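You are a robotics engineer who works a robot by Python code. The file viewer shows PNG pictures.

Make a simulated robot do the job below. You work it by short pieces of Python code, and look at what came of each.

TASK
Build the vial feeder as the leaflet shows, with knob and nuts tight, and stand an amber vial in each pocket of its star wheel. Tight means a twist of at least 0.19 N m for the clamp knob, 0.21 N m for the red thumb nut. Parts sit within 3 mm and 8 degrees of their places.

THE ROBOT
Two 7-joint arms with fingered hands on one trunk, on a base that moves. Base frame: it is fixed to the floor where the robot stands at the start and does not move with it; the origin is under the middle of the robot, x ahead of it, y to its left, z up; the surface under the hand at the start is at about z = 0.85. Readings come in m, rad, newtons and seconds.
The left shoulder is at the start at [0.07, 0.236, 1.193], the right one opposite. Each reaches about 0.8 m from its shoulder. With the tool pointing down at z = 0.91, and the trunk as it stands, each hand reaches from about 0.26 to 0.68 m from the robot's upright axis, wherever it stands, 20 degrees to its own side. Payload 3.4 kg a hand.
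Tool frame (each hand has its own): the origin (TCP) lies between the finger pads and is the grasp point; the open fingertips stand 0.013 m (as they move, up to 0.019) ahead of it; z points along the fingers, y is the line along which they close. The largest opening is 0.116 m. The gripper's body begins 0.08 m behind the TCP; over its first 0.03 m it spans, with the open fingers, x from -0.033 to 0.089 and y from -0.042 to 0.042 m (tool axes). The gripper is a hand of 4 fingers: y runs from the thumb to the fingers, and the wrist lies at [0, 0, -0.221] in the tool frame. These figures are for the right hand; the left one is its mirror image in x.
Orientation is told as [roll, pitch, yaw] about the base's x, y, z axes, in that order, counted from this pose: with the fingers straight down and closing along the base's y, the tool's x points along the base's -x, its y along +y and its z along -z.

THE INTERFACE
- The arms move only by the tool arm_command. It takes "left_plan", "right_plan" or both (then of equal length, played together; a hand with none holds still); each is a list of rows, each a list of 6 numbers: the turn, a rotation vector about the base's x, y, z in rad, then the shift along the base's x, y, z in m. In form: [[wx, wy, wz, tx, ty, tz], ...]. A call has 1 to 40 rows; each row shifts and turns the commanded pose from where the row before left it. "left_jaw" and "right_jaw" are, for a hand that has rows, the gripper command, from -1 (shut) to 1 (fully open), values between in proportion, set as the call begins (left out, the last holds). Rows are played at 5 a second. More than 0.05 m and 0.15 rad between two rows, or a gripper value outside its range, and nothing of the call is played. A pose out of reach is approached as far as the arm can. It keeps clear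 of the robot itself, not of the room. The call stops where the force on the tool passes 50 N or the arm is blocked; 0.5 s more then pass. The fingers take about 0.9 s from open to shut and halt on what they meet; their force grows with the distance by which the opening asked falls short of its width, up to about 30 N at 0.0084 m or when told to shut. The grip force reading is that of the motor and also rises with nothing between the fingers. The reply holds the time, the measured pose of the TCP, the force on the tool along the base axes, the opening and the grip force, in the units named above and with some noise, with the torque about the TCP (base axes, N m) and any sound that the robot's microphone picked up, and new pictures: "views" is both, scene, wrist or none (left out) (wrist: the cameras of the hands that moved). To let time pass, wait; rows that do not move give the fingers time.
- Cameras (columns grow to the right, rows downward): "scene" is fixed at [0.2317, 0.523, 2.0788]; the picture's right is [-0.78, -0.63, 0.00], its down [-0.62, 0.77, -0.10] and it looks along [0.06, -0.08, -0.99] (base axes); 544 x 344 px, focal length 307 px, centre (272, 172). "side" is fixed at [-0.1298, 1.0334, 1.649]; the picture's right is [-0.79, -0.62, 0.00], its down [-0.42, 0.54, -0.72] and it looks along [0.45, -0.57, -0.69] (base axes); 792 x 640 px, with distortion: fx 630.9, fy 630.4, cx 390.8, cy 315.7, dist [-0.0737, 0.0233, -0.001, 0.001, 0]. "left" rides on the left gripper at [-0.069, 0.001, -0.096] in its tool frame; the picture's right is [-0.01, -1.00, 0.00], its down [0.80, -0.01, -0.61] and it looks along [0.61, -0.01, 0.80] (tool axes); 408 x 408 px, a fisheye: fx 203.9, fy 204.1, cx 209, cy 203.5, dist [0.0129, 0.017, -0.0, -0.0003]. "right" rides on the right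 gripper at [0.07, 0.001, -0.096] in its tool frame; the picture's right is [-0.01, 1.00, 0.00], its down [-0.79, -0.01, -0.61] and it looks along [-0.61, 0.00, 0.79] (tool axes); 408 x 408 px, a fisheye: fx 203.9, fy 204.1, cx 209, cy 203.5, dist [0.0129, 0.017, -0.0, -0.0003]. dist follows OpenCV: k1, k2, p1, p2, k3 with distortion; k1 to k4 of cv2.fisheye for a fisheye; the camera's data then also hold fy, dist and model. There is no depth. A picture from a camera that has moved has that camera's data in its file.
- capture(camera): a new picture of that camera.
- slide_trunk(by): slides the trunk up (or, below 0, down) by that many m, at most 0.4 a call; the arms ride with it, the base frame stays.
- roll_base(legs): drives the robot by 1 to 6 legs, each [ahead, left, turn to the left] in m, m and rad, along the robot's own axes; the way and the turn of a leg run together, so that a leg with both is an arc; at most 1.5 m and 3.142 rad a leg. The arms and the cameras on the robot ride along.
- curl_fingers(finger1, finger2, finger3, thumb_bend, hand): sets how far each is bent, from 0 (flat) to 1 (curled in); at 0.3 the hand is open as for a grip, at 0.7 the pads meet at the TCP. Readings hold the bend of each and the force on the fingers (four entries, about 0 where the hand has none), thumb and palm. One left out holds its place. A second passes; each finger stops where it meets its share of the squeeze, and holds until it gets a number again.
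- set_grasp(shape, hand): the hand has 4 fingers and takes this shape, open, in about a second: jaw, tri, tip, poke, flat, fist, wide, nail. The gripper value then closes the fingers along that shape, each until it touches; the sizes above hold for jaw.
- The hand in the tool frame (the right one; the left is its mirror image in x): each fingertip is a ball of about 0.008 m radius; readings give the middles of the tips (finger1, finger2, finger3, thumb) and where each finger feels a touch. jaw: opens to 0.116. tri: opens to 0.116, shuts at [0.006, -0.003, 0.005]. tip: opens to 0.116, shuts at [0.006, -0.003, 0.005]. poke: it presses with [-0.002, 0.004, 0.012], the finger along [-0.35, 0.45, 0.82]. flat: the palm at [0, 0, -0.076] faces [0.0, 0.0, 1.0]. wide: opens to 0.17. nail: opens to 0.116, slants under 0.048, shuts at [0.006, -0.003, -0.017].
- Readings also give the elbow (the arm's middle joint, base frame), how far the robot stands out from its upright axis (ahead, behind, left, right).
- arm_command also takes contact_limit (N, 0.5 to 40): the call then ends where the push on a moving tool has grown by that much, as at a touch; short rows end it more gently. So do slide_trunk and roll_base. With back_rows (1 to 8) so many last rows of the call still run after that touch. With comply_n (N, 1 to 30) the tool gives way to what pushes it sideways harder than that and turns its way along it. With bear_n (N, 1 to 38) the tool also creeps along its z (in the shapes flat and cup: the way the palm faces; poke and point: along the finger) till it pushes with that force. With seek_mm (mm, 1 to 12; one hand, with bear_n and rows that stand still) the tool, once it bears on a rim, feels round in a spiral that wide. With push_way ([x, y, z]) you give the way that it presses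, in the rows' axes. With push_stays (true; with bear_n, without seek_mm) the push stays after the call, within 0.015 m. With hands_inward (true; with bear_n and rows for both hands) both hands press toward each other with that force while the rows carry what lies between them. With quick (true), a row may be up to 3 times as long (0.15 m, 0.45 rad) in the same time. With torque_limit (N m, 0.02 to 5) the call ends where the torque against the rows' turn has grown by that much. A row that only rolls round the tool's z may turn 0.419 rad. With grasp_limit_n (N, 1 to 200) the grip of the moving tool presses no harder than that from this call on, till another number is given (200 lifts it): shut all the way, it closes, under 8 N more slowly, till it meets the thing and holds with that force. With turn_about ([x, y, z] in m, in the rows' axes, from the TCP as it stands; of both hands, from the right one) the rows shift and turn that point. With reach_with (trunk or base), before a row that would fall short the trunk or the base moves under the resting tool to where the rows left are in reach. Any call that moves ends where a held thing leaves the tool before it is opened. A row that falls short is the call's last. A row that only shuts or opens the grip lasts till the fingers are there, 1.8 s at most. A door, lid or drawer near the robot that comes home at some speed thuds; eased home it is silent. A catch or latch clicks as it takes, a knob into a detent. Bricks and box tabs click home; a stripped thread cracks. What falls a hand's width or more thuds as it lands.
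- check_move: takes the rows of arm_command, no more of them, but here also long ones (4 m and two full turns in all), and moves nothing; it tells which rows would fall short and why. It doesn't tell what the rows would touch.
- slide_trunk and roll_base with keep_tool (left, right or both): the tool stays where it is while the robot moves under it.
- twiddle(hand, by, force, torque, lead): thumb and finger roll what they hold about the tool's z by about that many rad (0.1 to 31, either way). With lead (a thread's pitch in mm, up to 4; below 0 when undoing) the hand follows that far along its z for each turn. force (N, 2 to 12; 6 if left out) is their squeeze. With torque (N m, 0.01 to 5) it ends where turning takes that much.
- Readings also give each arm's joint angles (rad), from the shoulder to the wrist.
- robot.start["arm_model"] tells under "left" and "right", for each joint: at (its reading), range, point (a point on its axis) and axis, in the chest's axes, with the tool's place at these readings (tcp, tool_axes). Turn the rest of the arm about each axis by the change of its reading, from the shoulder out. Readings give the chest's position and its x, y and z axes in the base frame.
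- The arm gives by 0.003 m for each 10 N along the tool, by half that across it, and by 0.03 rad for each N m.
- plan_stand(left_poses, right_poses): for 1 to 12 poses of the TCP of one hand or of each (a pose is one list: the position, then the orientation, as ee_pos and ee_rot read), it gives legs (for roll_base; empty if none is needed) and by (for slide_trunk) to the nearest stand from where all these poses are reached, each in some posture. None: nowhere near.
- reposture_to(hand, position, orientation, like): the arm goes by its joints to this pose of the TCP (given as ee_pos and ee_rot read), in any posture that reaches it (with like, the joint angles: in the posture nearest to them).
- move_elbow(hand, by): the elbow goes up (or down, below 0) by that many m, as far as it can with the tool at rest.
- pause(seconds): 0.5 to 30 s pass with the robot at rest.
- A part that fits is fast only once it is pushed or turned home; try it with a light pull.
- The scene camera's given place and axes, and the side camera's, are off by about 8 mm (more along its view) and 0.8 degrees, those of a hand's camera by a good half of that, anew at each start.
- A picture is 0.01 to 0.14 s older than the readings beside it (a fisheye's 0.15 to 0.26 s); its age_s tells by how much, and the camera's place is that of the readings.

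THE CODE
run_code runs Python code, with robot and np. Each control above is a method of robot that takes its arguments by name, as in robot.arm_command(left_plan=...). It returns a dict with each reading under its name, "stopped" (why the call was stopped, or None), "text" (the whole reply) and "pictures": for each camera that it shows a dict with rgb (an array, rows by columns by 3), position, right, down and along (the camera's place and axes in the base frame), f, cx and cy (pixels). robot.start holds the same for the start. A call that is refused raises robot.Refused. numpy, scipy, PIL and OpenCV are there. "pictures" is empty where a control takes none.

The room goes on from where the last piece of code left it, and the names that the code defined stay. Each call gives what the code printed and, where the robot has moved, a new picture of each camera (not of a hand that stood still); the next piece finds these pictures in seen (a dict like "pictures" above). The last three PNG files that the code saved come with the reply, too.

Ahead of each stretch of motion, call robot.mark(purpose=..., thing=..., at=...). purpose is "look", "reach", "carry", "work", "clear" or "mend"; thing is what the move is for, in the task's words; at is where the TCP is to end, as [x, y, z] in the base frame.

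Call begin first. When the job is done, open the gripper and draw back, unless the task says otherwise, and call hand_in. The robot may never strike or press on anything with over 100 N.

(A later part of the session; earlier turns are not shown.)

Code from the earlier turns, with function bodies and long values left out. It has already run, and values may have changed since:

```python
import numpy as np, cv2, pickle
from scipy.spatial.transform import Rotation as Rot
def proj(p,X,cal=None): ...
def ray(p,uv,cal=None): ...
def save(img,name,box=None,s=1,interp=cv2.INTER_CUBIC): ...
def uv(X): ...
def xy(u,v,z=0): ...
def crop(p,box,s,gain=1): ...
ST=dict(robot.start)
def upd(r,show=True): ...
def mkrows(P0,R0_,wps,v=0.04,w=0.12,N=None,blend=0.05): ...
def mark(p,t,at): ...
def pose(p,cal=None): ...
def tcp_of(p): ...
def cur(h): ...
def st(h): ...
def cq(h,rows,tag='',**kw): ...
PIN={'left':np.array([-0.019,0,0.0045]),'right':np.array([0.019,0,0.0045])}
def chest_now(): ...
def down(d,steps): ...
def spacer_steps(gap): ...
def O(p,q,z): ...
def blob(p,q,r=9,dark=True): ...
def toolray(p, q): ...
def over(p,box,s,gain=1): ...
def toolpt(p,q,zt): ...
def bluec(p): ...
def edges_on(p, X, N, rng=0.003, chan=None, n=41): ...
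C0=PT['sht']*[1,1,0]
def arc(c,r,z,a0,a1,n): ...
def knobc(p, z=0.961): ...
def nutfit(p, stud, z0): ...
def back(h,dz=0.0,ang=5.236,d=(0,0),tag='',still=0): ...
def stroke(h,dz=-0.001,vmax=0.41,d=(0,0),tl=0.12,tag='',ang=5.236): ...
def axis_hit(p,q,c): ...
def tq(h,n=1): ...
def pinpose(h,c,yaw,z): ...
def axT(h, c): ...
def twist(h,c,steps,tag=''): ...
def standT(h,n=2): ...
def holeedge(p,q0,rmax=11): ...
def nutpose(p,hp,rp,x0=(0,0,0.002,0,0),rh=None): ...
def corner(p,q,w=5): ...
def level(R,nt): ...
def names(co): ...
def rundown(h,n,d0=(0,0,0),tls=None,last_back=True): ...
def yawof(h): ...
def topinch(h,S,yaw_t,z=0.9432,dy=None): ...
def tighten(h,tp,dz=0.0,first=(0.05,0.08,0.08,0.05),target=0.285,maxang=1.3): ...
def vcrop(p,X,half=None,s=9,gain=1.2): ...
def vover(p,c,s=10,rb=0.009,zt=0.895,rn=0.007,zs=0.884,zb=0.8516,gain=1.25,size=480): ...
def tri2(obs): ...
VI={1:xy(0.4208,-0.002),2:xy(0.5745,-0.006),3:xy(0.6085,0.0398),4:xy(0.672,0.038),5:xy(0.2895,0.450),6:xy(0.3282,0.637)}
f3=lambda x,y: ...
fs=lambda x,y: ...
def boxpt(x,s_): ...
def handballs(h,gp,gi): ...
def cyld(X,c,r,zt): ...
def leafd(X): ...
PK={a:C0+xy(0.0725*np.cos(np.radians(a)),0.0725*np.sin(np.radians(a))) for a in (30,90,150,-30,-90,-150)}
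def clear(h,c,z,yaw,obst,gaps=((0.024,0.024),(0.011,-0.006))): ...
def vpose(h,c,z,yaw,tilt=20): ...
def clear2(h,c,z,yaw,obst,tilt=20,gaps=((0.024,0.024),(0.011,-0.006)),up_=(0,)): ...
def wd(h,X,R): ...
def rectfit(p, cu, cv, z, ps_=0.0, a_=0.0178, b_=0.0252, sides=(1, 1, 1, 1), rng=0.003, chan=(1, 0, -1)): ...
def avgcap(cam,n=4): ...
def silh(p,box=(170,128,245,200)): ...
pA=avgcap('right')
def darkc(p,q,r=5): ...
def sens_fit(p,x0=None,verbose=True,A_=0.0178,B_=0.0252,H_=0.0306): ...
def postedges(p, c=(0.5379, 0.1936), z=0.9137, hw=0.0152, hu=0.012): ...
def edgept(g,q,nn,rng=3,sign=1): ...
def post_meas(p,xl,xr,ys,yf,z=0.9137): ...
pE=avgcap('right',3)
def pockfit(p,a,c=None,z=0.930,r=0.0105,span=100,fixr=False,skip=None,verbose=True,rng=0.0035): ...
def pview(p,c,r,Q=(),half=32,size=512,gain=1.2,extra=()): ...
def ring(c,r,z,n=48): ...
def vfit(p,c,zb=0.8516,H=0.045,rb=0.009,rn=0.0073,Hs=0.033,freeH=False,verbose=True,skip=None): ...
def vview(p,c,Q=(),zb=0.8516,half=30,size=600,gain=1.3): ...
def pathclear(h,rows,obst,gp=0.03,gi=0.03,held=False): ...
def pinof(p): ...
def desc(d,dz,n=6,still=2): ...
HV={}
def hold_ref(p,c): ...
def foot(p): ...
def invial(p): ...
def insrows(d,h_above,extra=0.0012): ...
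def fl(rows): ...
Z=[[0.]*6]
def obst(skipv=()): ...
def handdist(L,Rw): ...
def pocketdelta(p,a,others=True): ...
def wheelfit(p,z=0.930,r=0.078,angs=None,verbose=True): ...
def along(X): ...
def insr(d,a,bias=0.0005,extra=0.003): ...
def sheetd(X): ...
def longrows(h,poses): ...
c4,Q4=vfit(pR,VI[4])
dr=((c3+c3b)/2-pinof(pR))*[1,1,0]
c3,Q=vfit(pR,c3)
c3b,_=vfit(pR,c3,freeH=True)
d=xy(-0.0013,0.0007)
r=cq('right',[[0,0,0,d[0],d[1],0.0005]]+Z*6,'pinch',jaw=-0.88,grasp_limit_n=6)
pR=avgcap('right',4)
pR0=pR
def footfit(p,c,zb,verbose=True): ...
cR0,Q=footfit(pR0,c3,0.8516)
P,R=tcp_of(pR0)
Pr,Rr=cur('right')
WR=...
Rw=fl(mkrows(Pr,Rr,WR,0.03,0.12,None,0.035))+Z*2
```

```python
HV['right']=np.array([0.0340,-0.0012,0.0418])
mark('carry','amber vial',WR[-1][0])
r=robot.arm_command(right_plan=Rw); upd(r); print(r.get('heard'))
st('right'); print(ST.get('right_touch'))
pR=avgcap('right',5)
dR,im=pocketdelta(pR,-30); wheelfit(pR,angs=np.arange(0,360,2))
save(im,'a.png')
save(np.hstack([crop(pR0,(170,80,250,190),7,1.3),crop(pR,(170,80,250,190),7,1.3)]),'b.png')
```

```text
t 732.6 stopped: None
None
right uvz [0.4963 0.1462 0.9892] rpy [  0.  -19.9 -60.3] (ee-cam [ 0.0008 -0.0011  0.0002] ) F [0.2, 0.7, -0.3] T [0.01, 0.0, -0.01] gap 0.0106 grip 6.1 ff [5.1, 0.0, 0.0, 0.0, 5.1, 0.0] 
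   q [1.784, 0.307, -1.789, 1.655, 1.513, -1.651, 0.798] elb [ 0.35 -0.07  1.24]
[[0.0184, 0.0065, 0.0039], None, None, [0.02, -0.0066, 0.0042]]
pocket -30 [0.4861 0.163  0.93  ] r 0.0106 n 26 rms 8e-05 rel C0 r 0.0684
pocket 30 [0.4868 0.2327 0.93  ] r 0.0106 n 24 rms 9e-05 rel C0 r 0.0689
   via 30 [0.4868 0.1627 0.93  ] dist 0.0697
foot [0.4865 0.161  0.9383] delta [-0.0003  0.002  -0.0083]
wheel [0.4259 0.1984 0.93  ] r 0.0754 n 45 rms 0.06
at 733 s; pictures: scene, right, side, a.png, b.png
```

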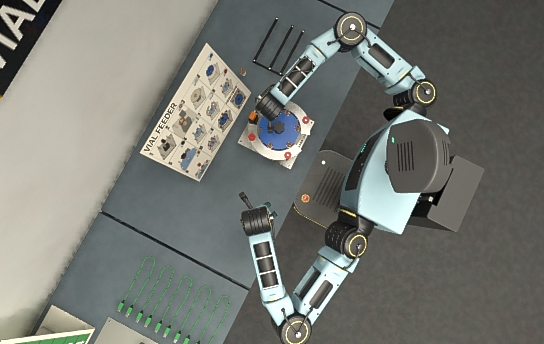

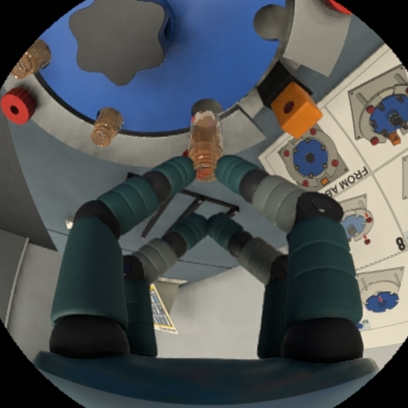

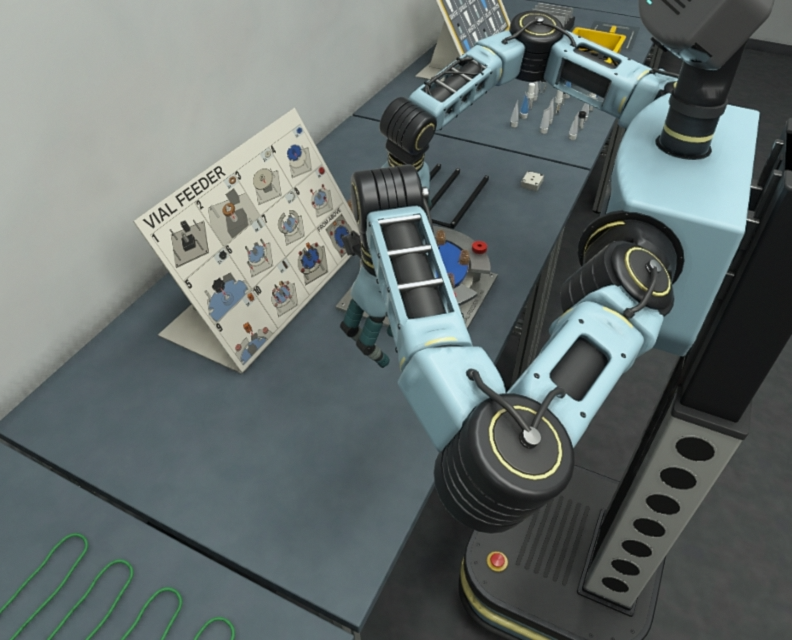

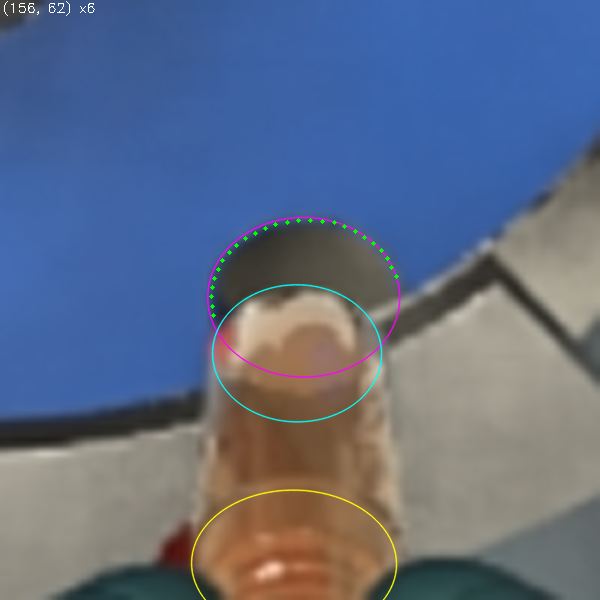

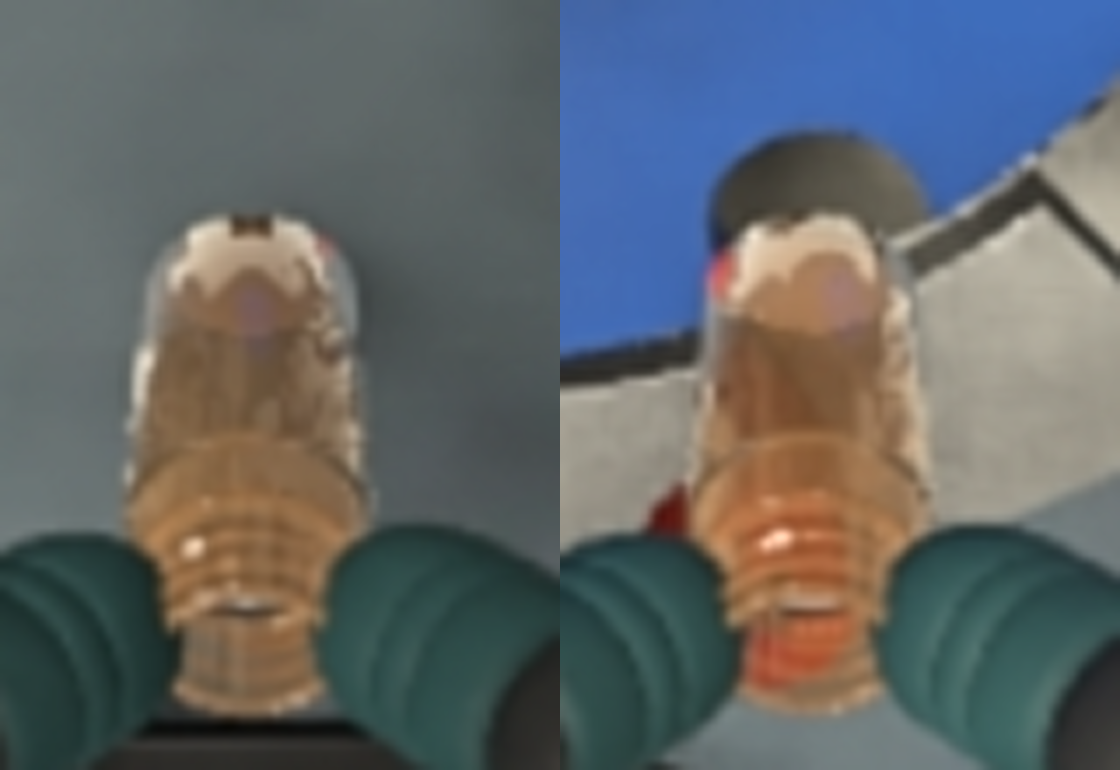

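```python
Rw=insr(xy(0.0001,0.0014,-0.0093),-30); print(len(Rw),np.sum(Rw,0))
mark('carry','amber vial',tcp_of(pR)[0]+np.sum(Rw,0)[3:])
r=cq('right',Rw,'insert',contact_limit=2); print(r.get('right_mean force'),ST.get('right_touch'))
st('right')
pR1=pR; pR=avgcap('right',4); print('foot',uv(foot(pR)))
cw,rw,_=wheelfit(pR,angs=np.arange(0,360,2)); print('pocket',uv(cw+PK[-30]-C0*[1,1,0]))
save(np.hstack([crop(pR1,(170,90,250,195),7,1.3),crop(pR,(170,90,250,195),7,1.3)]),'a.png')
```

```text
21 [ 0.      0.      0.      0.0003  0.0012 -0.0373]
insert t 735.4 stop stopped in row 11 (right hand): the force on the tool changed by as mu z 0.9733 q7 0.803 F [-0.3, -0.5, 1.6] T [-0.02, -0.01, 0.0] gap 0.0107 grip 6.1 ff [5.7, 0.0, 0.0, 0.0, 5.9, 0.0] 
   {'stopped in row 11 (right hand)': "the force on the tool changed by as much as was asked; the commanded pose now lies on the row's line, as far along as the tool got"}
None [[0.0176, 0.005, 0.0037], None, None, [0.0196, -0.0074, 0.004]]
right uvz [0.4987 0.1496 0.9733] rpy [  0.1 -19.8 -60.3] (ee-cam [-0.0005 -0.0006  0.    ] ) F [-0.3, -0.5, 1.6] T [-0.02, -0.01, 0.0] gap 0.0107 grip 6.1 ff [5.7, 0.0, 0.0, 0.0, 5.9, 0.0] 
   q [1.751, 0.297, -1.801, 1.641, 1.487, -1.628, 0.803] elb [ 0.35 -0.07  1.23]
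foot [0.489  0.1645 0.9224]
wheel [0.4268 0.2003 0.93  ] r 0.077 n 45 rms 0.08
pocket [0.4874 0.1653 0.93  ]
at 735 s; pictures: scene, right, side, a.png
```

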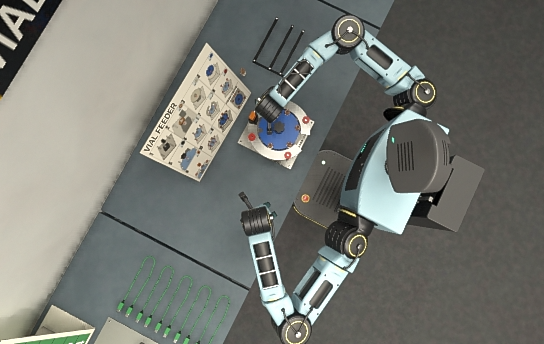

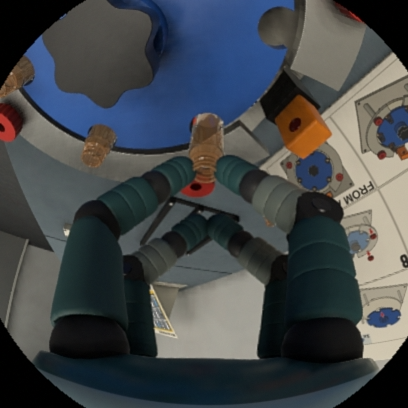

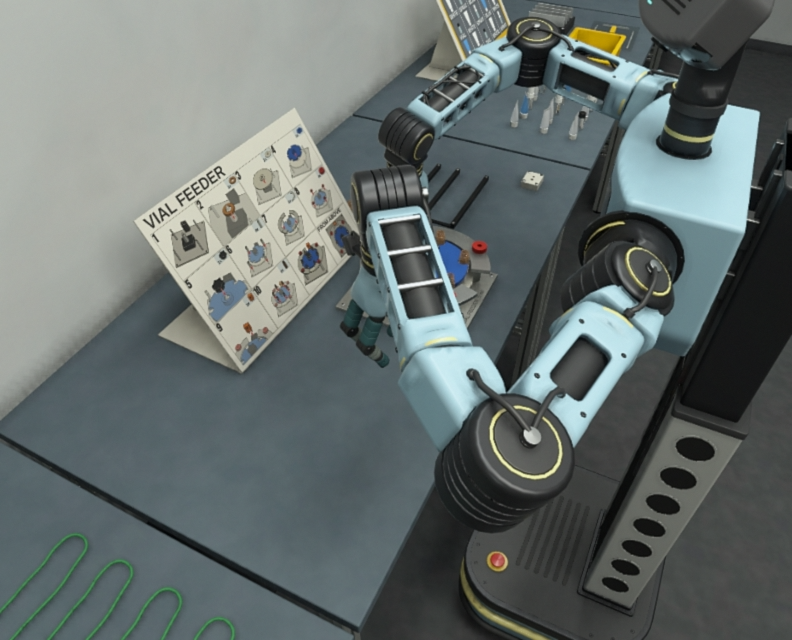

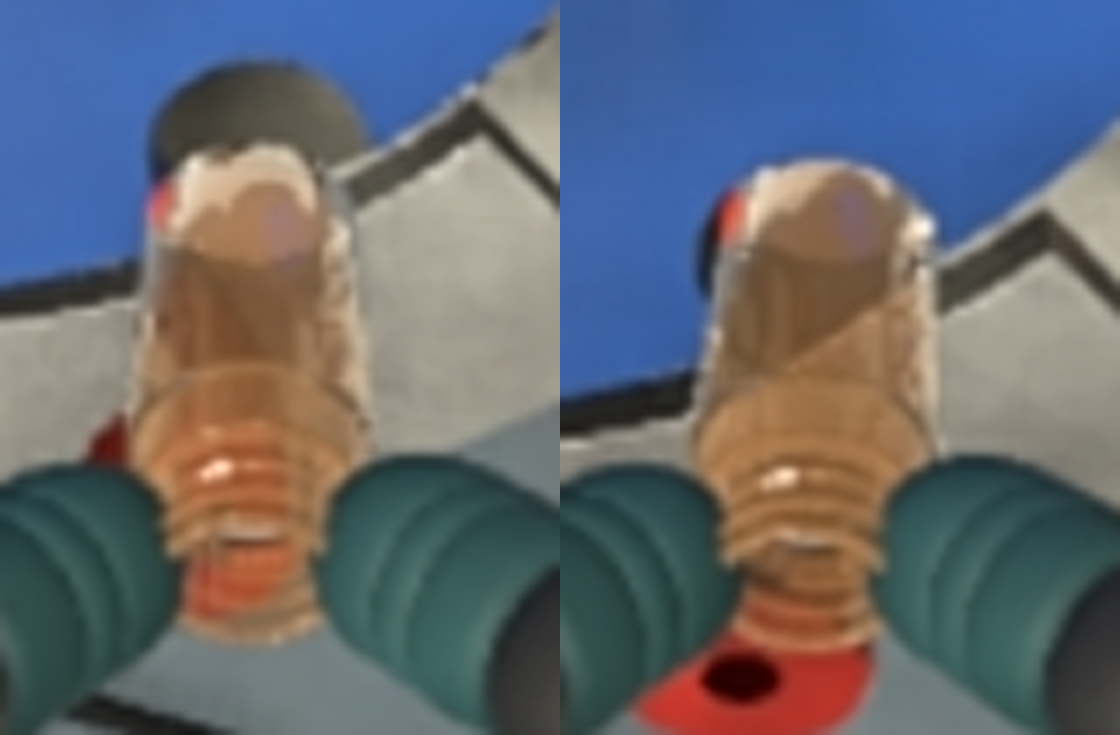

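```python
def relw(p):
    cw,rw,_=wheelfit(p,angs=np.arange(0,360,2),verbose=False); t=pose(p)[1]; k=0.076/rw
    return t,t+(cw-t)*k   # camera, true wheel-top centre in this view's frame
def rays(p,q):
    t,cw=relw(p); o,dv=ray(p,np.array(q,float)); return o-cw,np.ravel(dv)
obs=[(pA,(60+436/4-0.5,381/4-0.5)),(pE,(60+409/4-0.5,423/4-0.5)),(pR1,(170+478/7-0.5,90+124/7-0.5)),(pR,(170+490/7-0.5,90+245/7-0.5))]
for dz in (0,-0.002,-0.004,-0.006,-0.008,-0.01):
    out=[]
    for p,q in obs:
        o,dv=rays(p,q); X=o+dv*(dz-o[2])/dv[2]; out.append(np.r_[uv(X)[:2],np.linalg.norm(X[:2])]*1e3)
    print(dz,np.round(out,1).tolist())
pRc=avgcap('right',8)
save(crop(pRc,(165,85,285,185),10,1.2),'a.png')
```

```text
0 [[77.7, -23.0, 81.0], [77.9, -22.6, 81.1], [76.5, -21.8, 79.6], [77.6, -22.7, 80.9]]
-0.002 [[77.9, -23.4, 81.4], [78.2, -23.1, 81.5], [77.4, -22.7, 80.7], [78.6, -23.7, 82.1]]
-0.004 [[78.1, -23.8, 81.7], [78.5, -23.5, 82.0], [78.2, -23.5, 81.7], [79.6, -24.7, 83.4]]
-0.006 [[78.4, -24.2, 82.0], [78.9, -24.0, 82.5], [79.1, -24.4, 82.8], [80.6, -25.8, 84.6]]
-0.008 [[78.6, -24.5, 82.3], [79.2, -24.4, 82.9], [79.9, -25.3, 83.8], [81.6, -26.8, 85.9]]
-0.01 [[78.8, -24.9, 82.7], [79.6, -24.9, 83.4], [80.8, -26.1, 84.9], [82.6, -27.8, 87.2]]
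at 735 s; pictures: a.png
```

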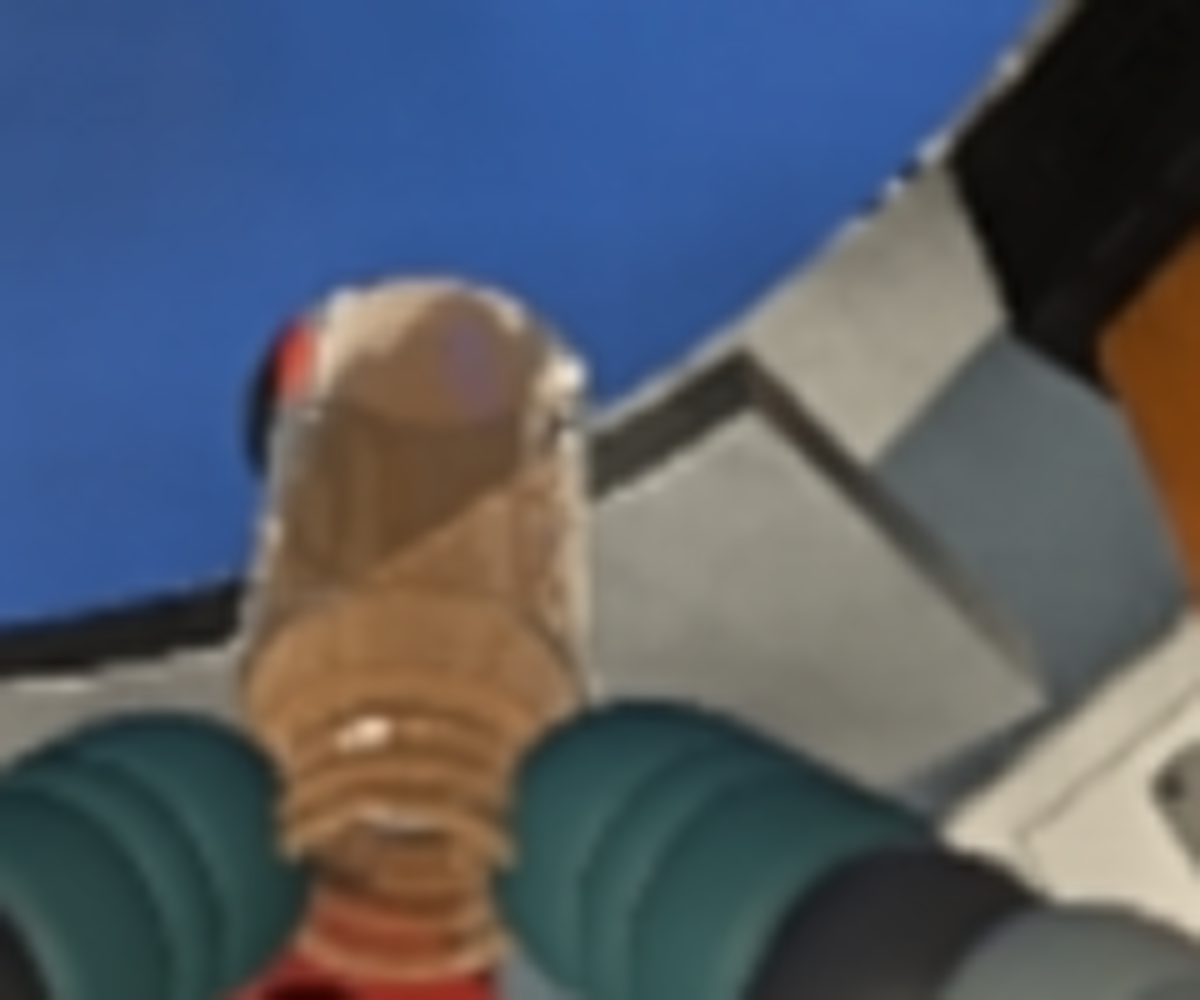

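```python
st('right'); print(ST['clock'],ST.get('right_touch'))
d=0.0021*xy(np.cos(np.radians(155)),np.sin(np.radians(155)))
Rw=[[0,0,0,d[0]/2,d[1]/2,0.0015],[0,0,0,d[0]/2,d[1]/2,0.0]]+[[0,0,0,0,0,-s] for s in [0.001]*5+[0.0015,0.002,0.0025,0.0025,0.002,0.0015]+[0.001]*5]+Z*2
print(np.sum(Rw,0))
mark('mend','amber vial',tcp_of(pR)[0]+np.sum(Rw,0)[3:])
r=cq('right',Rw[:2],'ease')
mark('carry','amber vial',tcp_of(pR)[0]+np.sum(Rw,0)[3:])
r=cq('right',Rw[2:],'insert',contact_limit=2); print(r.get('right_mean force'),ST.get('right_touch'))
st('right')
pR2=pR; pR=avgcap('right',4); print('foot',uv(foot(pR)))
cw,rw,_=wheelfit(pR,angs=np.arange(0,360,2)); print('pocket',uv(cw+PK[-30]-C0*[1,1,0]))
save(np.hstack([crop(pR2,(170,90,250,195),7,1.3),crop(pR,(170,90,250,195),7,1.3)]),'a.png')
```

```text
right uvz [0.4987 0.1496 0.9733] rpy [  0.1 -19.8 -60.3] (ee-cam [-0.0005 -0.0006  0.    ] ) F [-0.3, -0.5, 1.6] T [-0.02, -0.01, 0.0] gap 0.0107 grip 6.1 ff [5.7, 0.0, 0.0, 0.0, 5.9, 0.0] 
   q [1.751, 0.297, -1.801, 1.641, 1.487, -1.628, 0.803] elb [ 0.35 -0.07  1.23]
735.4 [[0.0176, 0.005, 0.0037], None, None, [0.0196, -0.0074, 0.004]]
[ 0.      0.      0.     -0.002   0.0005 -0.0205]
ease t 736.2 stop  z 0.9738 q7 0.808 F [0.3, -0.2, -0.7] T [0.01, -0.02, 0.04] gap 0.0107 grip 6.1 ff [5.2, 0.0, 0.0, 0.0, 5.4, 0.0] 
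insert t 737.6 stop stopped in row 4 (right hand): the force on the tool changed by as muc z 0.9739 q7 0.812 F [0.1, -0.2, 0.4] T [-0.02, 0.02, -0.03] gap 0.0106 grip 6.4 ff [5.7, 0.1, 0.0, 0.1, 5.5, 0.0] 
   {'stopped in row 4 (right hand)': "the force on the tool changed by as much as was asked; the commanded pose now lies on the row's line, as far along as the tool got"}
None [[0.0186, 0.0057, 0.0037], None, None, [0.0189, -0.0072, 0.0039]]
right uvz [0.496  0.1498 0.9751] rpy [  0.2 -19.9 -60.4] (ee-cam [-0.0008 -0.0009 -0.0012] ) F [0.1, -0.2, 0.4] T [-0.02, 0.02, -0.03] gap 0.0106 grip 6.4 ff [5.7, 0.1, 0.0, 0.1, 5.5, 0.0] 
   q [1.752, 0.298, -1.798, 1.651, 1.487, -1.634, 0.812] elb [ 0.35 -0.07  1.23]
foot [0.4863 0.1647 0.9242]
wheel [0.4262 0.1991 0.93  ] r 0.0771 n 45 rms 0.09
pocket [0.4869 0.1641 0.93  ]
at 738 s; pictures: scene, side, a.png
```

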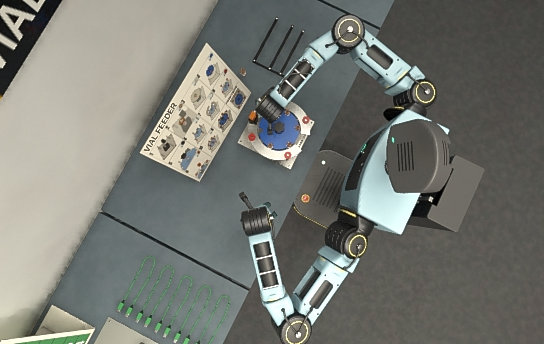

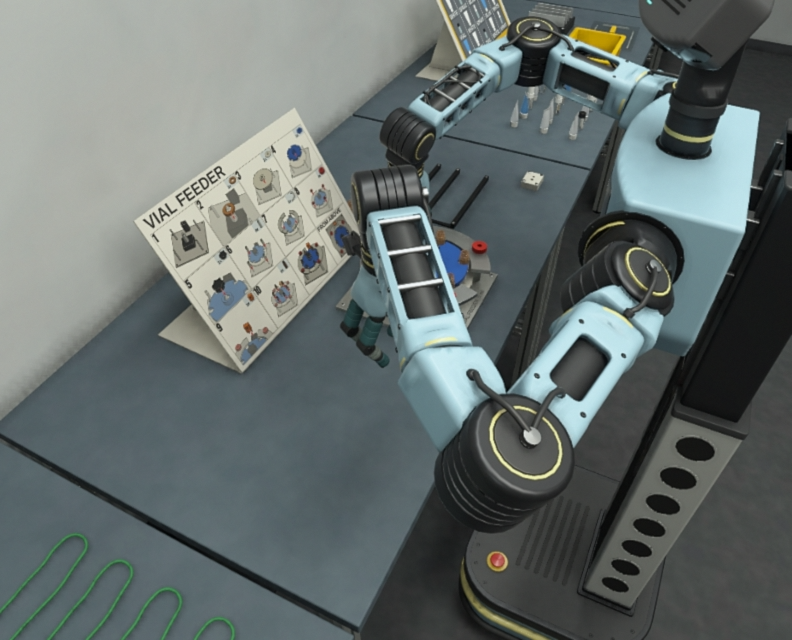

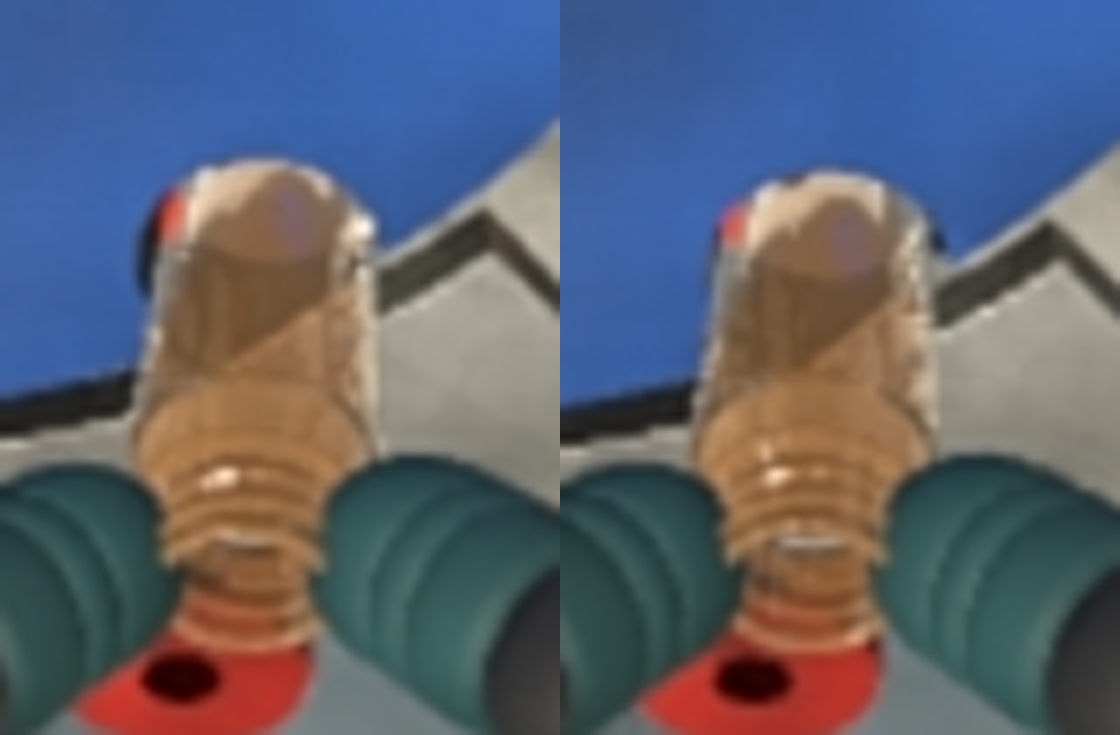

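```python
mark('mend','amber vial',tcp_of(pR)[0]+[0,0,0.010])
r=cq('right',[[0,0,0,0,0,0.003],[0,0,0,0,0,0.004],[0,0,0,0,0,0.003]]+Z*2,'lift'); print(r.get('right_mean force'),ST.get('right_touch'))
st('right')
pR3=pR; pR=avgcap('right',6); print('foot',uv(foot(pR)))
cw,rw,_=wheelfit(pR,angs=np.arange(0,360,2)); print('pocket',uv(cw+PK[-30]-C0*[1,1,0]))
dR,im=pocketdelta(pR,-30)
save(np.hstack([crop(pR1,(170,90,250,195),7,1.3),crop(pR,(170,90,250,195),7,1.3)]),'a.png')
save(im,'b.png')
```

```text
lift t 738.7 stop  z 0.9835 q7 0.806 F [0.6, 1.2, -1.2] T [-0.01, 0.04, -0.01] gap 0.0106 grip 6.1 ff [5.4, 0.0, 0.0, 0.0, 5.4, 0.0] 
[-0.05, 0.54, 0.07] [[0.0179, 0.0059, 0.0038], None, None, [0.0186, -0.0067, 0.0039]]
right uvz [0.4954 0.1484 0.9838] rpy [  0.2 -19.9 -60.3] (ee-cam [-0.0005  0.0003 -0.0003] ) F [0.6, 1.2, -1.2] T [-0.01, 0.04, -0.01] gap 0.0106 grip 6.1 ff [5.4, 0.0, 0.0, 0.0, 5.4, 0.0] 
   q [1.765, 0.302, -1.785, 1.653, 1.497, -1.649, 0.806] elb [ 0.35 -0.07  1.24]
foot [0.4857 0.1633 0.9329]
wheel [0.4264 0.1967 0.93  ] r 0.0771 n 45 rms 0.09
pocket [0.487  0.1617 0.93  ]
pocket -30 [0.4885 0.1618 0.93  ] r 0.0106 n 8 rms 6e-05 rel C0 r 0.071
pocket 30 [0.4878 0.2328 0.93  ] r 0.0106 n 31 rms 5e-05 rel C0 r 0.0699
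   via 30 [0.4878 0.1628 0.93  ] dist 0.071
foot [0.4857 0.1633 0.9329] delta [ 0.0028 -0.0015 -0.0029]
at 739 s; pictures: scene, right, side, a.png, b.png
```

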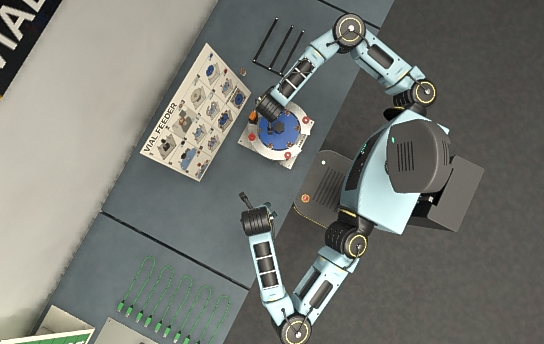

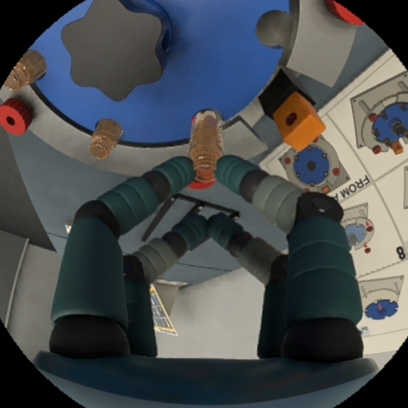

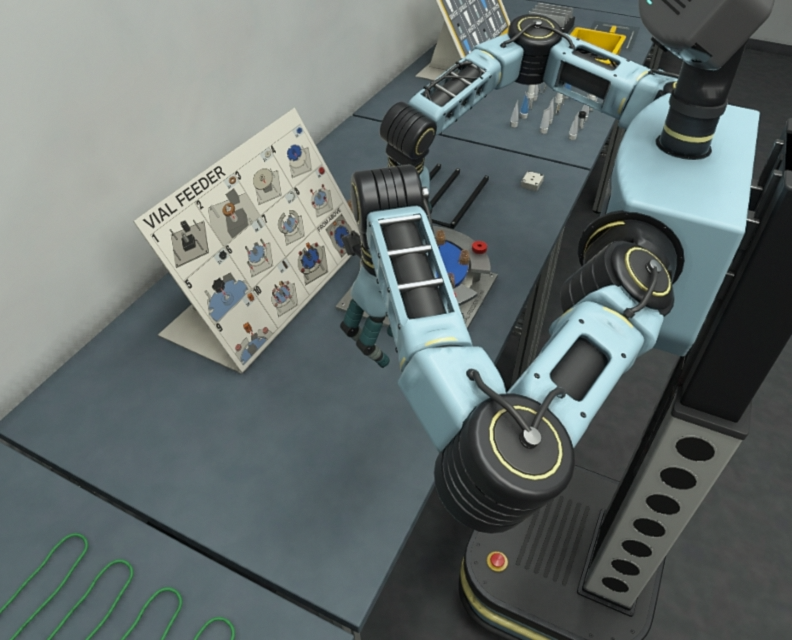

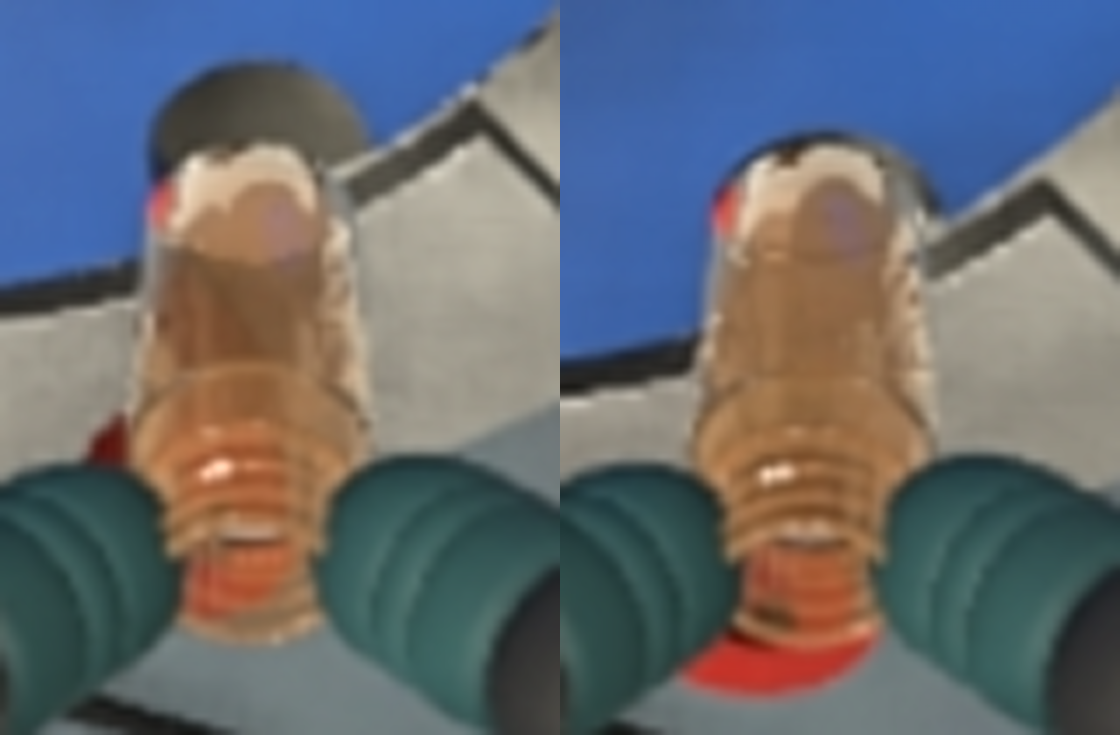

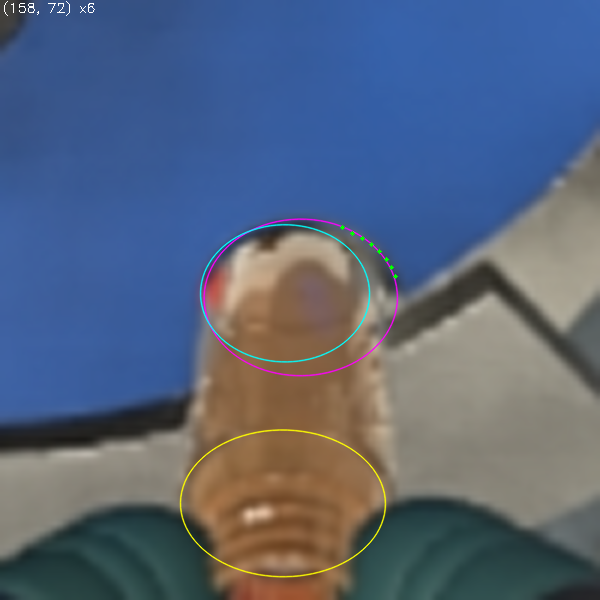

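```python
Rw=[[0,0,0,0,0,-s] for s in [0.0012]*11+[0.002,0.003,0.003,0.002,0.0015]+[0.001]*6]+Z*2
print(np.sum(Rw,0))
mark('carry','amber vial',tcp_of(pR)[0]+[0,0,-0.028])
r=cq('right',Rw,'insert',contact_limit=2); print(r.get('right_mean force'),ST.get('right_touch'))
st('right')
pR4=pR; pR=avgcap('right',4); print('foot',uv(foot(pR)))
cw,rw,_=wheelfit(pR,angs=np.arange(0,360,2)); print('pocket',uv(cw+PK[-30]-C0*[1,1,0]))
save(np.hstack([crop(pR4,(170,90,250,195),7,1.3),crop(pR,(170,90,250,195),7,1.3)]),'a.png')
```

```text
[ 0.      0.      0.      0.      0.     -0.0307]
insert t 740.8 stop stopped in row 8 (right hand): the force on the tool changed by as muc z 0.9766 q7 0.808 F [0.1, 0.5, 1.5] T [0.02, -0.02, 0.01] gap 0.0107 grip 5.5 ff [5.8, 0.1, 0.0, 0.0, 5.6, 0.0] 
   {'stopped in row 8 (right hand)': "the force on the tool changed by as much as was asked; the commanded pose now lies on the row's line, as far along as the tool got"}
None [[0.0182, 0.006, 0.0039], None, None, [0.0185, -0.0072, 0.0042]]
right uvz [0.4959 0.1499 0.979 ] rpy [  0.1 -19.8 -60.4] (ee-cam [-0.0014 -0.0009 -0.0024] ) F [0.1, 0.5, 1.5] T [0.02, -0.02, 0.01] gap 0.0107 grip 5.5 ff [5.8, 0.1, 0.0, 0.0, 5.6, 0.0] 
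   q [1.754, 0.298, -1.789, 1.648, 1.489, -1.642, 0.808] elb [ 0.35 -0.07  1.23]
foot [0.4861 0.1648 0.9281]
wheel [0.4259 0.199  0.93  ] r 0.0775 n 45 rms 0.07
pocket [0.4865 0.164  0.93  ]
at 741 s; pictures: scene, right, side, a.png
```

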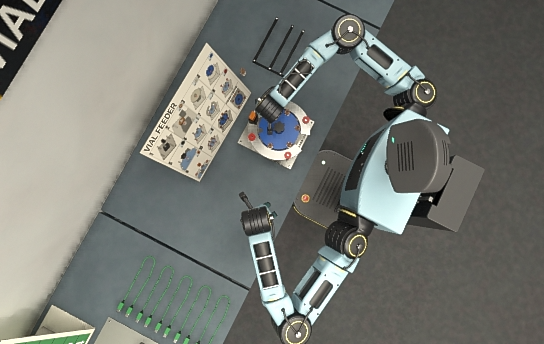

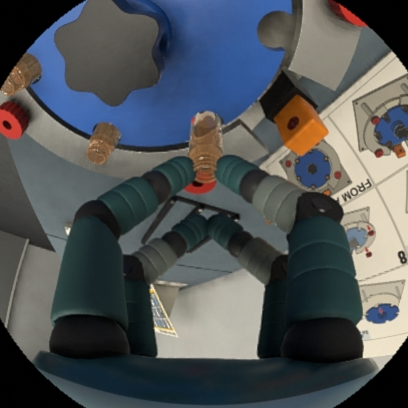

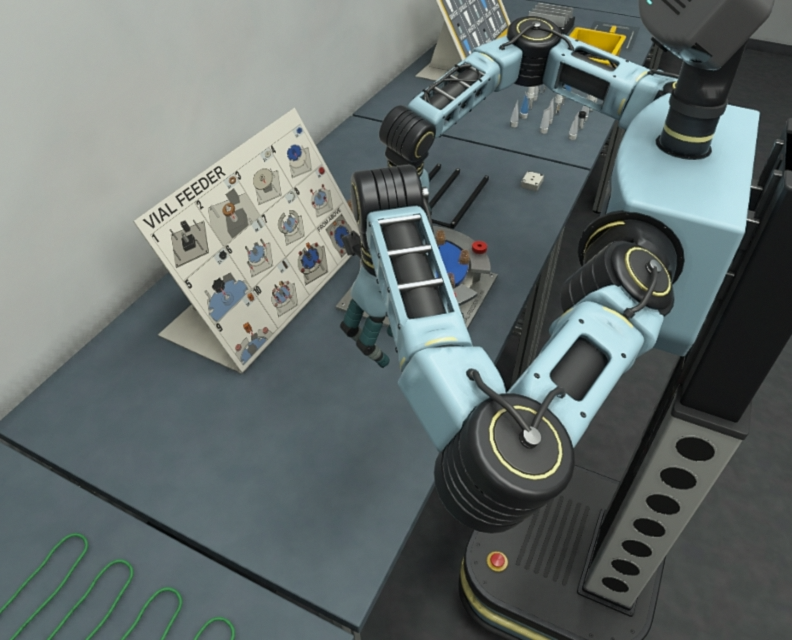

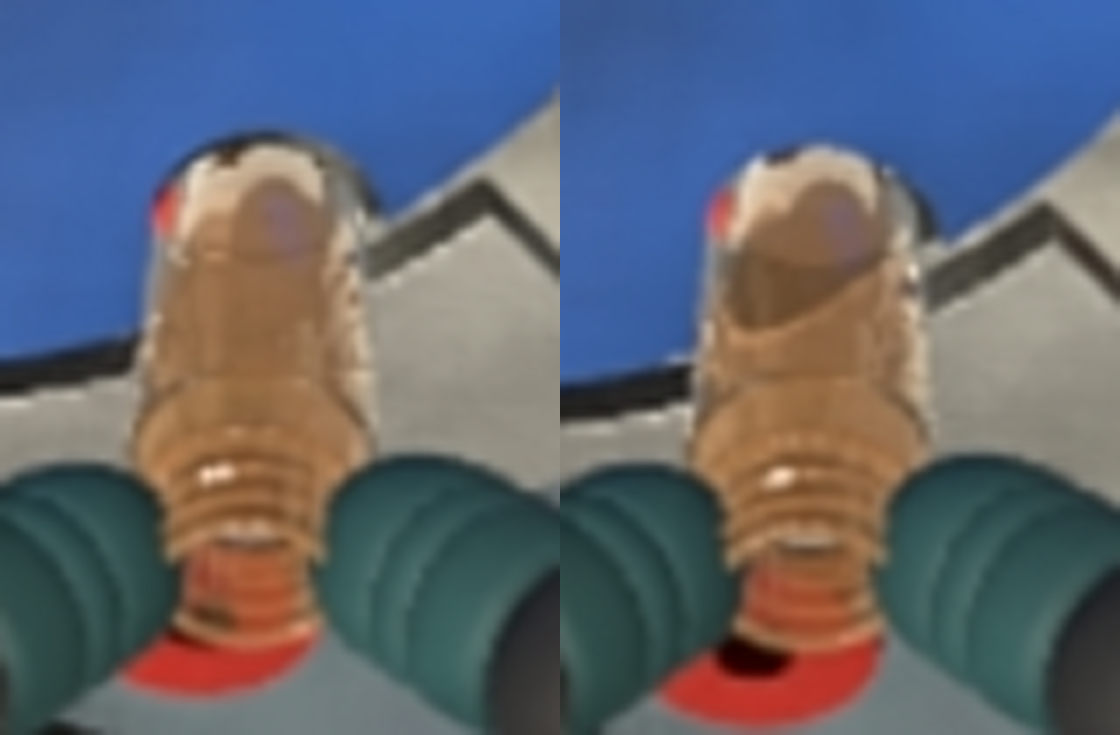

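```python
d=xy(0.0012,0.0002)
Rw=[[0,0,0,d[0]/2,d[1]/2,0.0003],[0,0,0,d[0]/2,d[1]/2,0.0]]+Z+[[0,0,0,0,0,-s] for s in [0.001]*8+[0.002,0.003,0.003,0.002,0.0015]+[0.001]*6]+Z*2
print(np.sum(Rw,0))
mark('mend','amber vial',tcp_of(pR)[0]+d+[0,0,-0.023])
r=cq('right',Rw,'insert',contact_limit=2); print(r.get('right_mean force'),ST.get('right_touch'))
st('right')
pR5=pR; pR=avgcap('right',4); print('foot',uv(foot(pR)))
cw,rw,_=wheelfit(pR,angs=np.arange(0,360,2)); print('pocket',uv(cw+PK[-30]-C0*[1,1,0]))
save(np.hstack([crop(pR5,(170,90,250,195),7,1.3),crop(pR,(170,90,250,195),7,1.3)]),'a.png')
```

```text
[ 0.      0.      0.      0.0011  0.0004 -0.0252]
insert t 742.8 stop stopped in row 8 (right hand): the force on the tool changed by as muc z 0.977 q7 0.803 F [0.2, -0.9, 0.9] T [0.0, 0.04, 0.01] gap 0.0107 grip 5.8 ff [5.6, 0.0, 0.1, 0.0, 5.9, 0.1] 
   {'stopped in row 8 (right hand)': "the force on the tool changed by as much as was asked; the commanded pose now lies on the row's line, as far along as the tool got"}
None [[0.0186, 0.0056, 0.0046], None, None, [0.0186, -0.0072, 0.0043]]
right uvz [0.4971 0.1508 0.9782] rpy [  0.1 -19.9 -60.3] (ee-cam [-0.0002 -0.0002 -0.0012] ) F [0.2, -0.9, 0.9] T [0.0, 0.04, 0.01] gap 0.0107 grip 5.8 ff [5.6, 0.0, 0.1, 0.0, 5.9, 0.1] 
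   q [1.751, 0.295, -1.787, 1.641, 1.487, -1.642, 0.803] elb [ 0.35 -0.07  1.23]
foot [0.4872 0.1656 0.9273]
wheel [0.4257 0.1992 0.93  ] r 0.0772 n 45 rms 0.07
pocket [0.4863 0.1642 0.93  ]
at 743 s; pictures: scene, side, a.png
```

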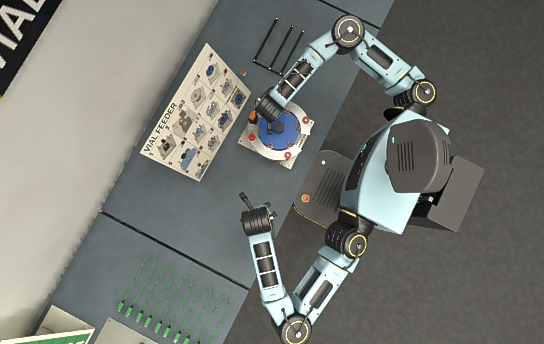

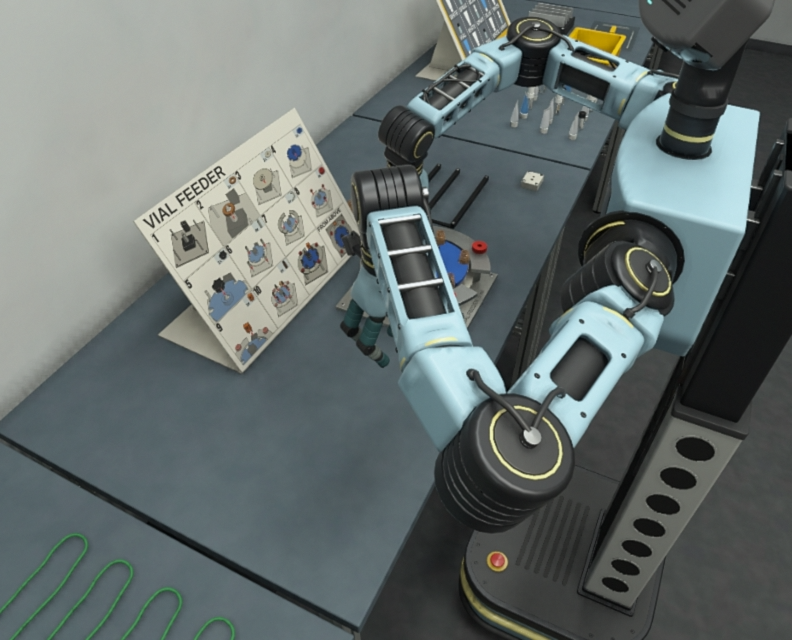

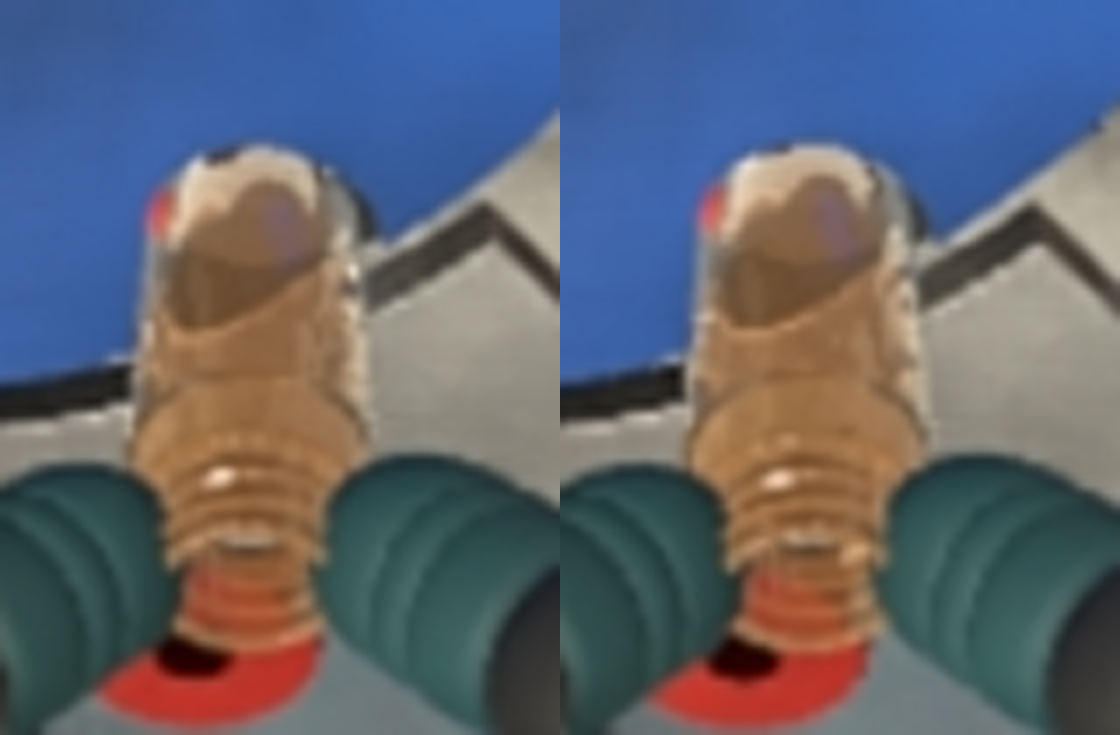

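```python
def relpocket(p,a,others=(),hv=None,verbose=True):
    # foot relative to the pocket, with the height taken from the wheel's known size
    cw,rw,_=wheelfit(p,angs=np.arange(0,360,2),verbose=False); t=pose(p)[1]; k=0.07605/rw
    cs=[cw+PK[a]-C0*[1,1,0]+(PK[a]-C0*[1,1,0])*(1/k-1)]
    for b in others:
        cb,_,_=pockfit(p,b,r=0.0106/k,fixr=True,verbose=False,skip=invial(p)); cs.append(cb+(PK[a]-PK[b])/k)
    P,R=tcp_of(p); f=P+R@(HV['right'] if hv is None else hv); er=xy(np.cos(np.radians(a)),np.sin(np.radians(a))); et=np.cross([0,0,1],er); out=[]
    for c in cs:
        d=f-(t+(c-t)*k); out.append(np.array([d@er,d@et,d[2]])*1e3)
    if verbose: print('k',round(k,4),'foot (radial, tangential, height) mm',np.round(out,2).tolist())
    return np.mean(out,0)
for nm,p in (('hover',pR1),('stop1',pR2),('stop2',pR3),('lifted',pR4),('stop3',pR5),('now',pR)):
    print(nm,end=' '); relpocket(p,-30,(30,))
```

```text
hover k 1.0083 foot (radial, tangential, height) mm [[1.24, -1.73, 9.29], [0.39, -1.69, 9.29]]
stop1 k 0.9872 foot (radial, tangential, height) mm [[1.67, -0.44, -8.93], [0.99, -0.58, -8.93]]
stop2 k 0.9862 foot (radial, tangential, height) mm [[-0.83, -0.32, -7.26], [-1.38, -0.41, -7.26]]
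lifted k 0.9865 foot (radial, tangential, height) mm [[-1.92, 0.18, 1.34], [-1.69, -0.42, 1.34]]
stop3 k 0.981 foot (radial, tangential, height) mm [[-0.84, -0.26, -3.92], [-1.63, -0.21, -3.92]]
now k 0.9845 foot (radial, tangential, height) mm [[0.0, 0.99, -4.4], [-0.38, 0.68, -4.4]]
at 743 s; pictures: none, as the robot has not moved
```

```python
er=xy(np.cos(np.radians(-30)),np.sin(np.radians(-30))); et=np.cross([0,0,1],er)
d=0.0007*er-0.0008*et
mark('mend','amber vial',tcp_of(pR)[0]+d+[0,0,0.005])
r=cq('right',[[0,0,0,0,0,0.003],[0,0,0,d[0],d[1],0.002]]+Z*2,'lift'); print(ST.get('right_touch'))
pR6=pR; pR=avgcap('right',8); relpocket(pR,-30,(30,))
def footpx(p,ref,box=(190,104,222,128)):
    # shift of the foot's outline: left/right edges and near edge
    pass
cw,rw,_=wheelfit(pR,angs=np.arange(0,360,2),verbose=False); k=0.07605/rw
cb,_,_=pockfit(pR,30,r=0.0106/k,fixr=True,verbose=False); pkc=cb+(PK[-30]-PK[30])/k
bx=(183,98,231,146)
ims=[]
for p in (pR1,pR4,pR):
    im=crop(p,bx,11,1.3)
    for x in range(185,231,5): cv2.line(im,(int((x+0.5-bx[0])*11),0),(int((x+0.5-bx[0])*11),8),(255,255,0),1)
    f=foot(p); q=proj(p,ring(f,0.009,f[2],90))
    for a_ in q: cv2.circle(im,(int((a_[0]+0.5-bx[0])*11),int((a_[1]+0.5-bx[1])*11)),1,(0,255,255),-1)
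    ims.append(im)
for a_ in proj(pR,ring(pkc,0.0106/k,0.930,90)): cv2.circle(ims[2],(int((a_[0]+0.5-bx[0])*11),int((a_[1]+0.5-bx[1])*11)),1,(255,0,255),-1)
save(np.hstack(ims),'a.png')
```

```text
lift t 743.7 stop  z 0.9819 q7 0.799 F [-0.2, -0.6, 0.1] T [-0.03, -0.03, 0.03] gap 0.0107 grip 6.0 ff [5.4, 0.0, 0.0, 0.1, 5.5, 0.0] 
[[0.0173, 0.006, 0.0042], None, None, [0.0189, -0.007, 0.0037]]
k 1.0009 foot (radial, tangential, height) mm [[-0.78, 0.5, 0.34], [-0.25, -0.34, 0.34]]
at 744 s; pictures: scene, right, side, a.png
```

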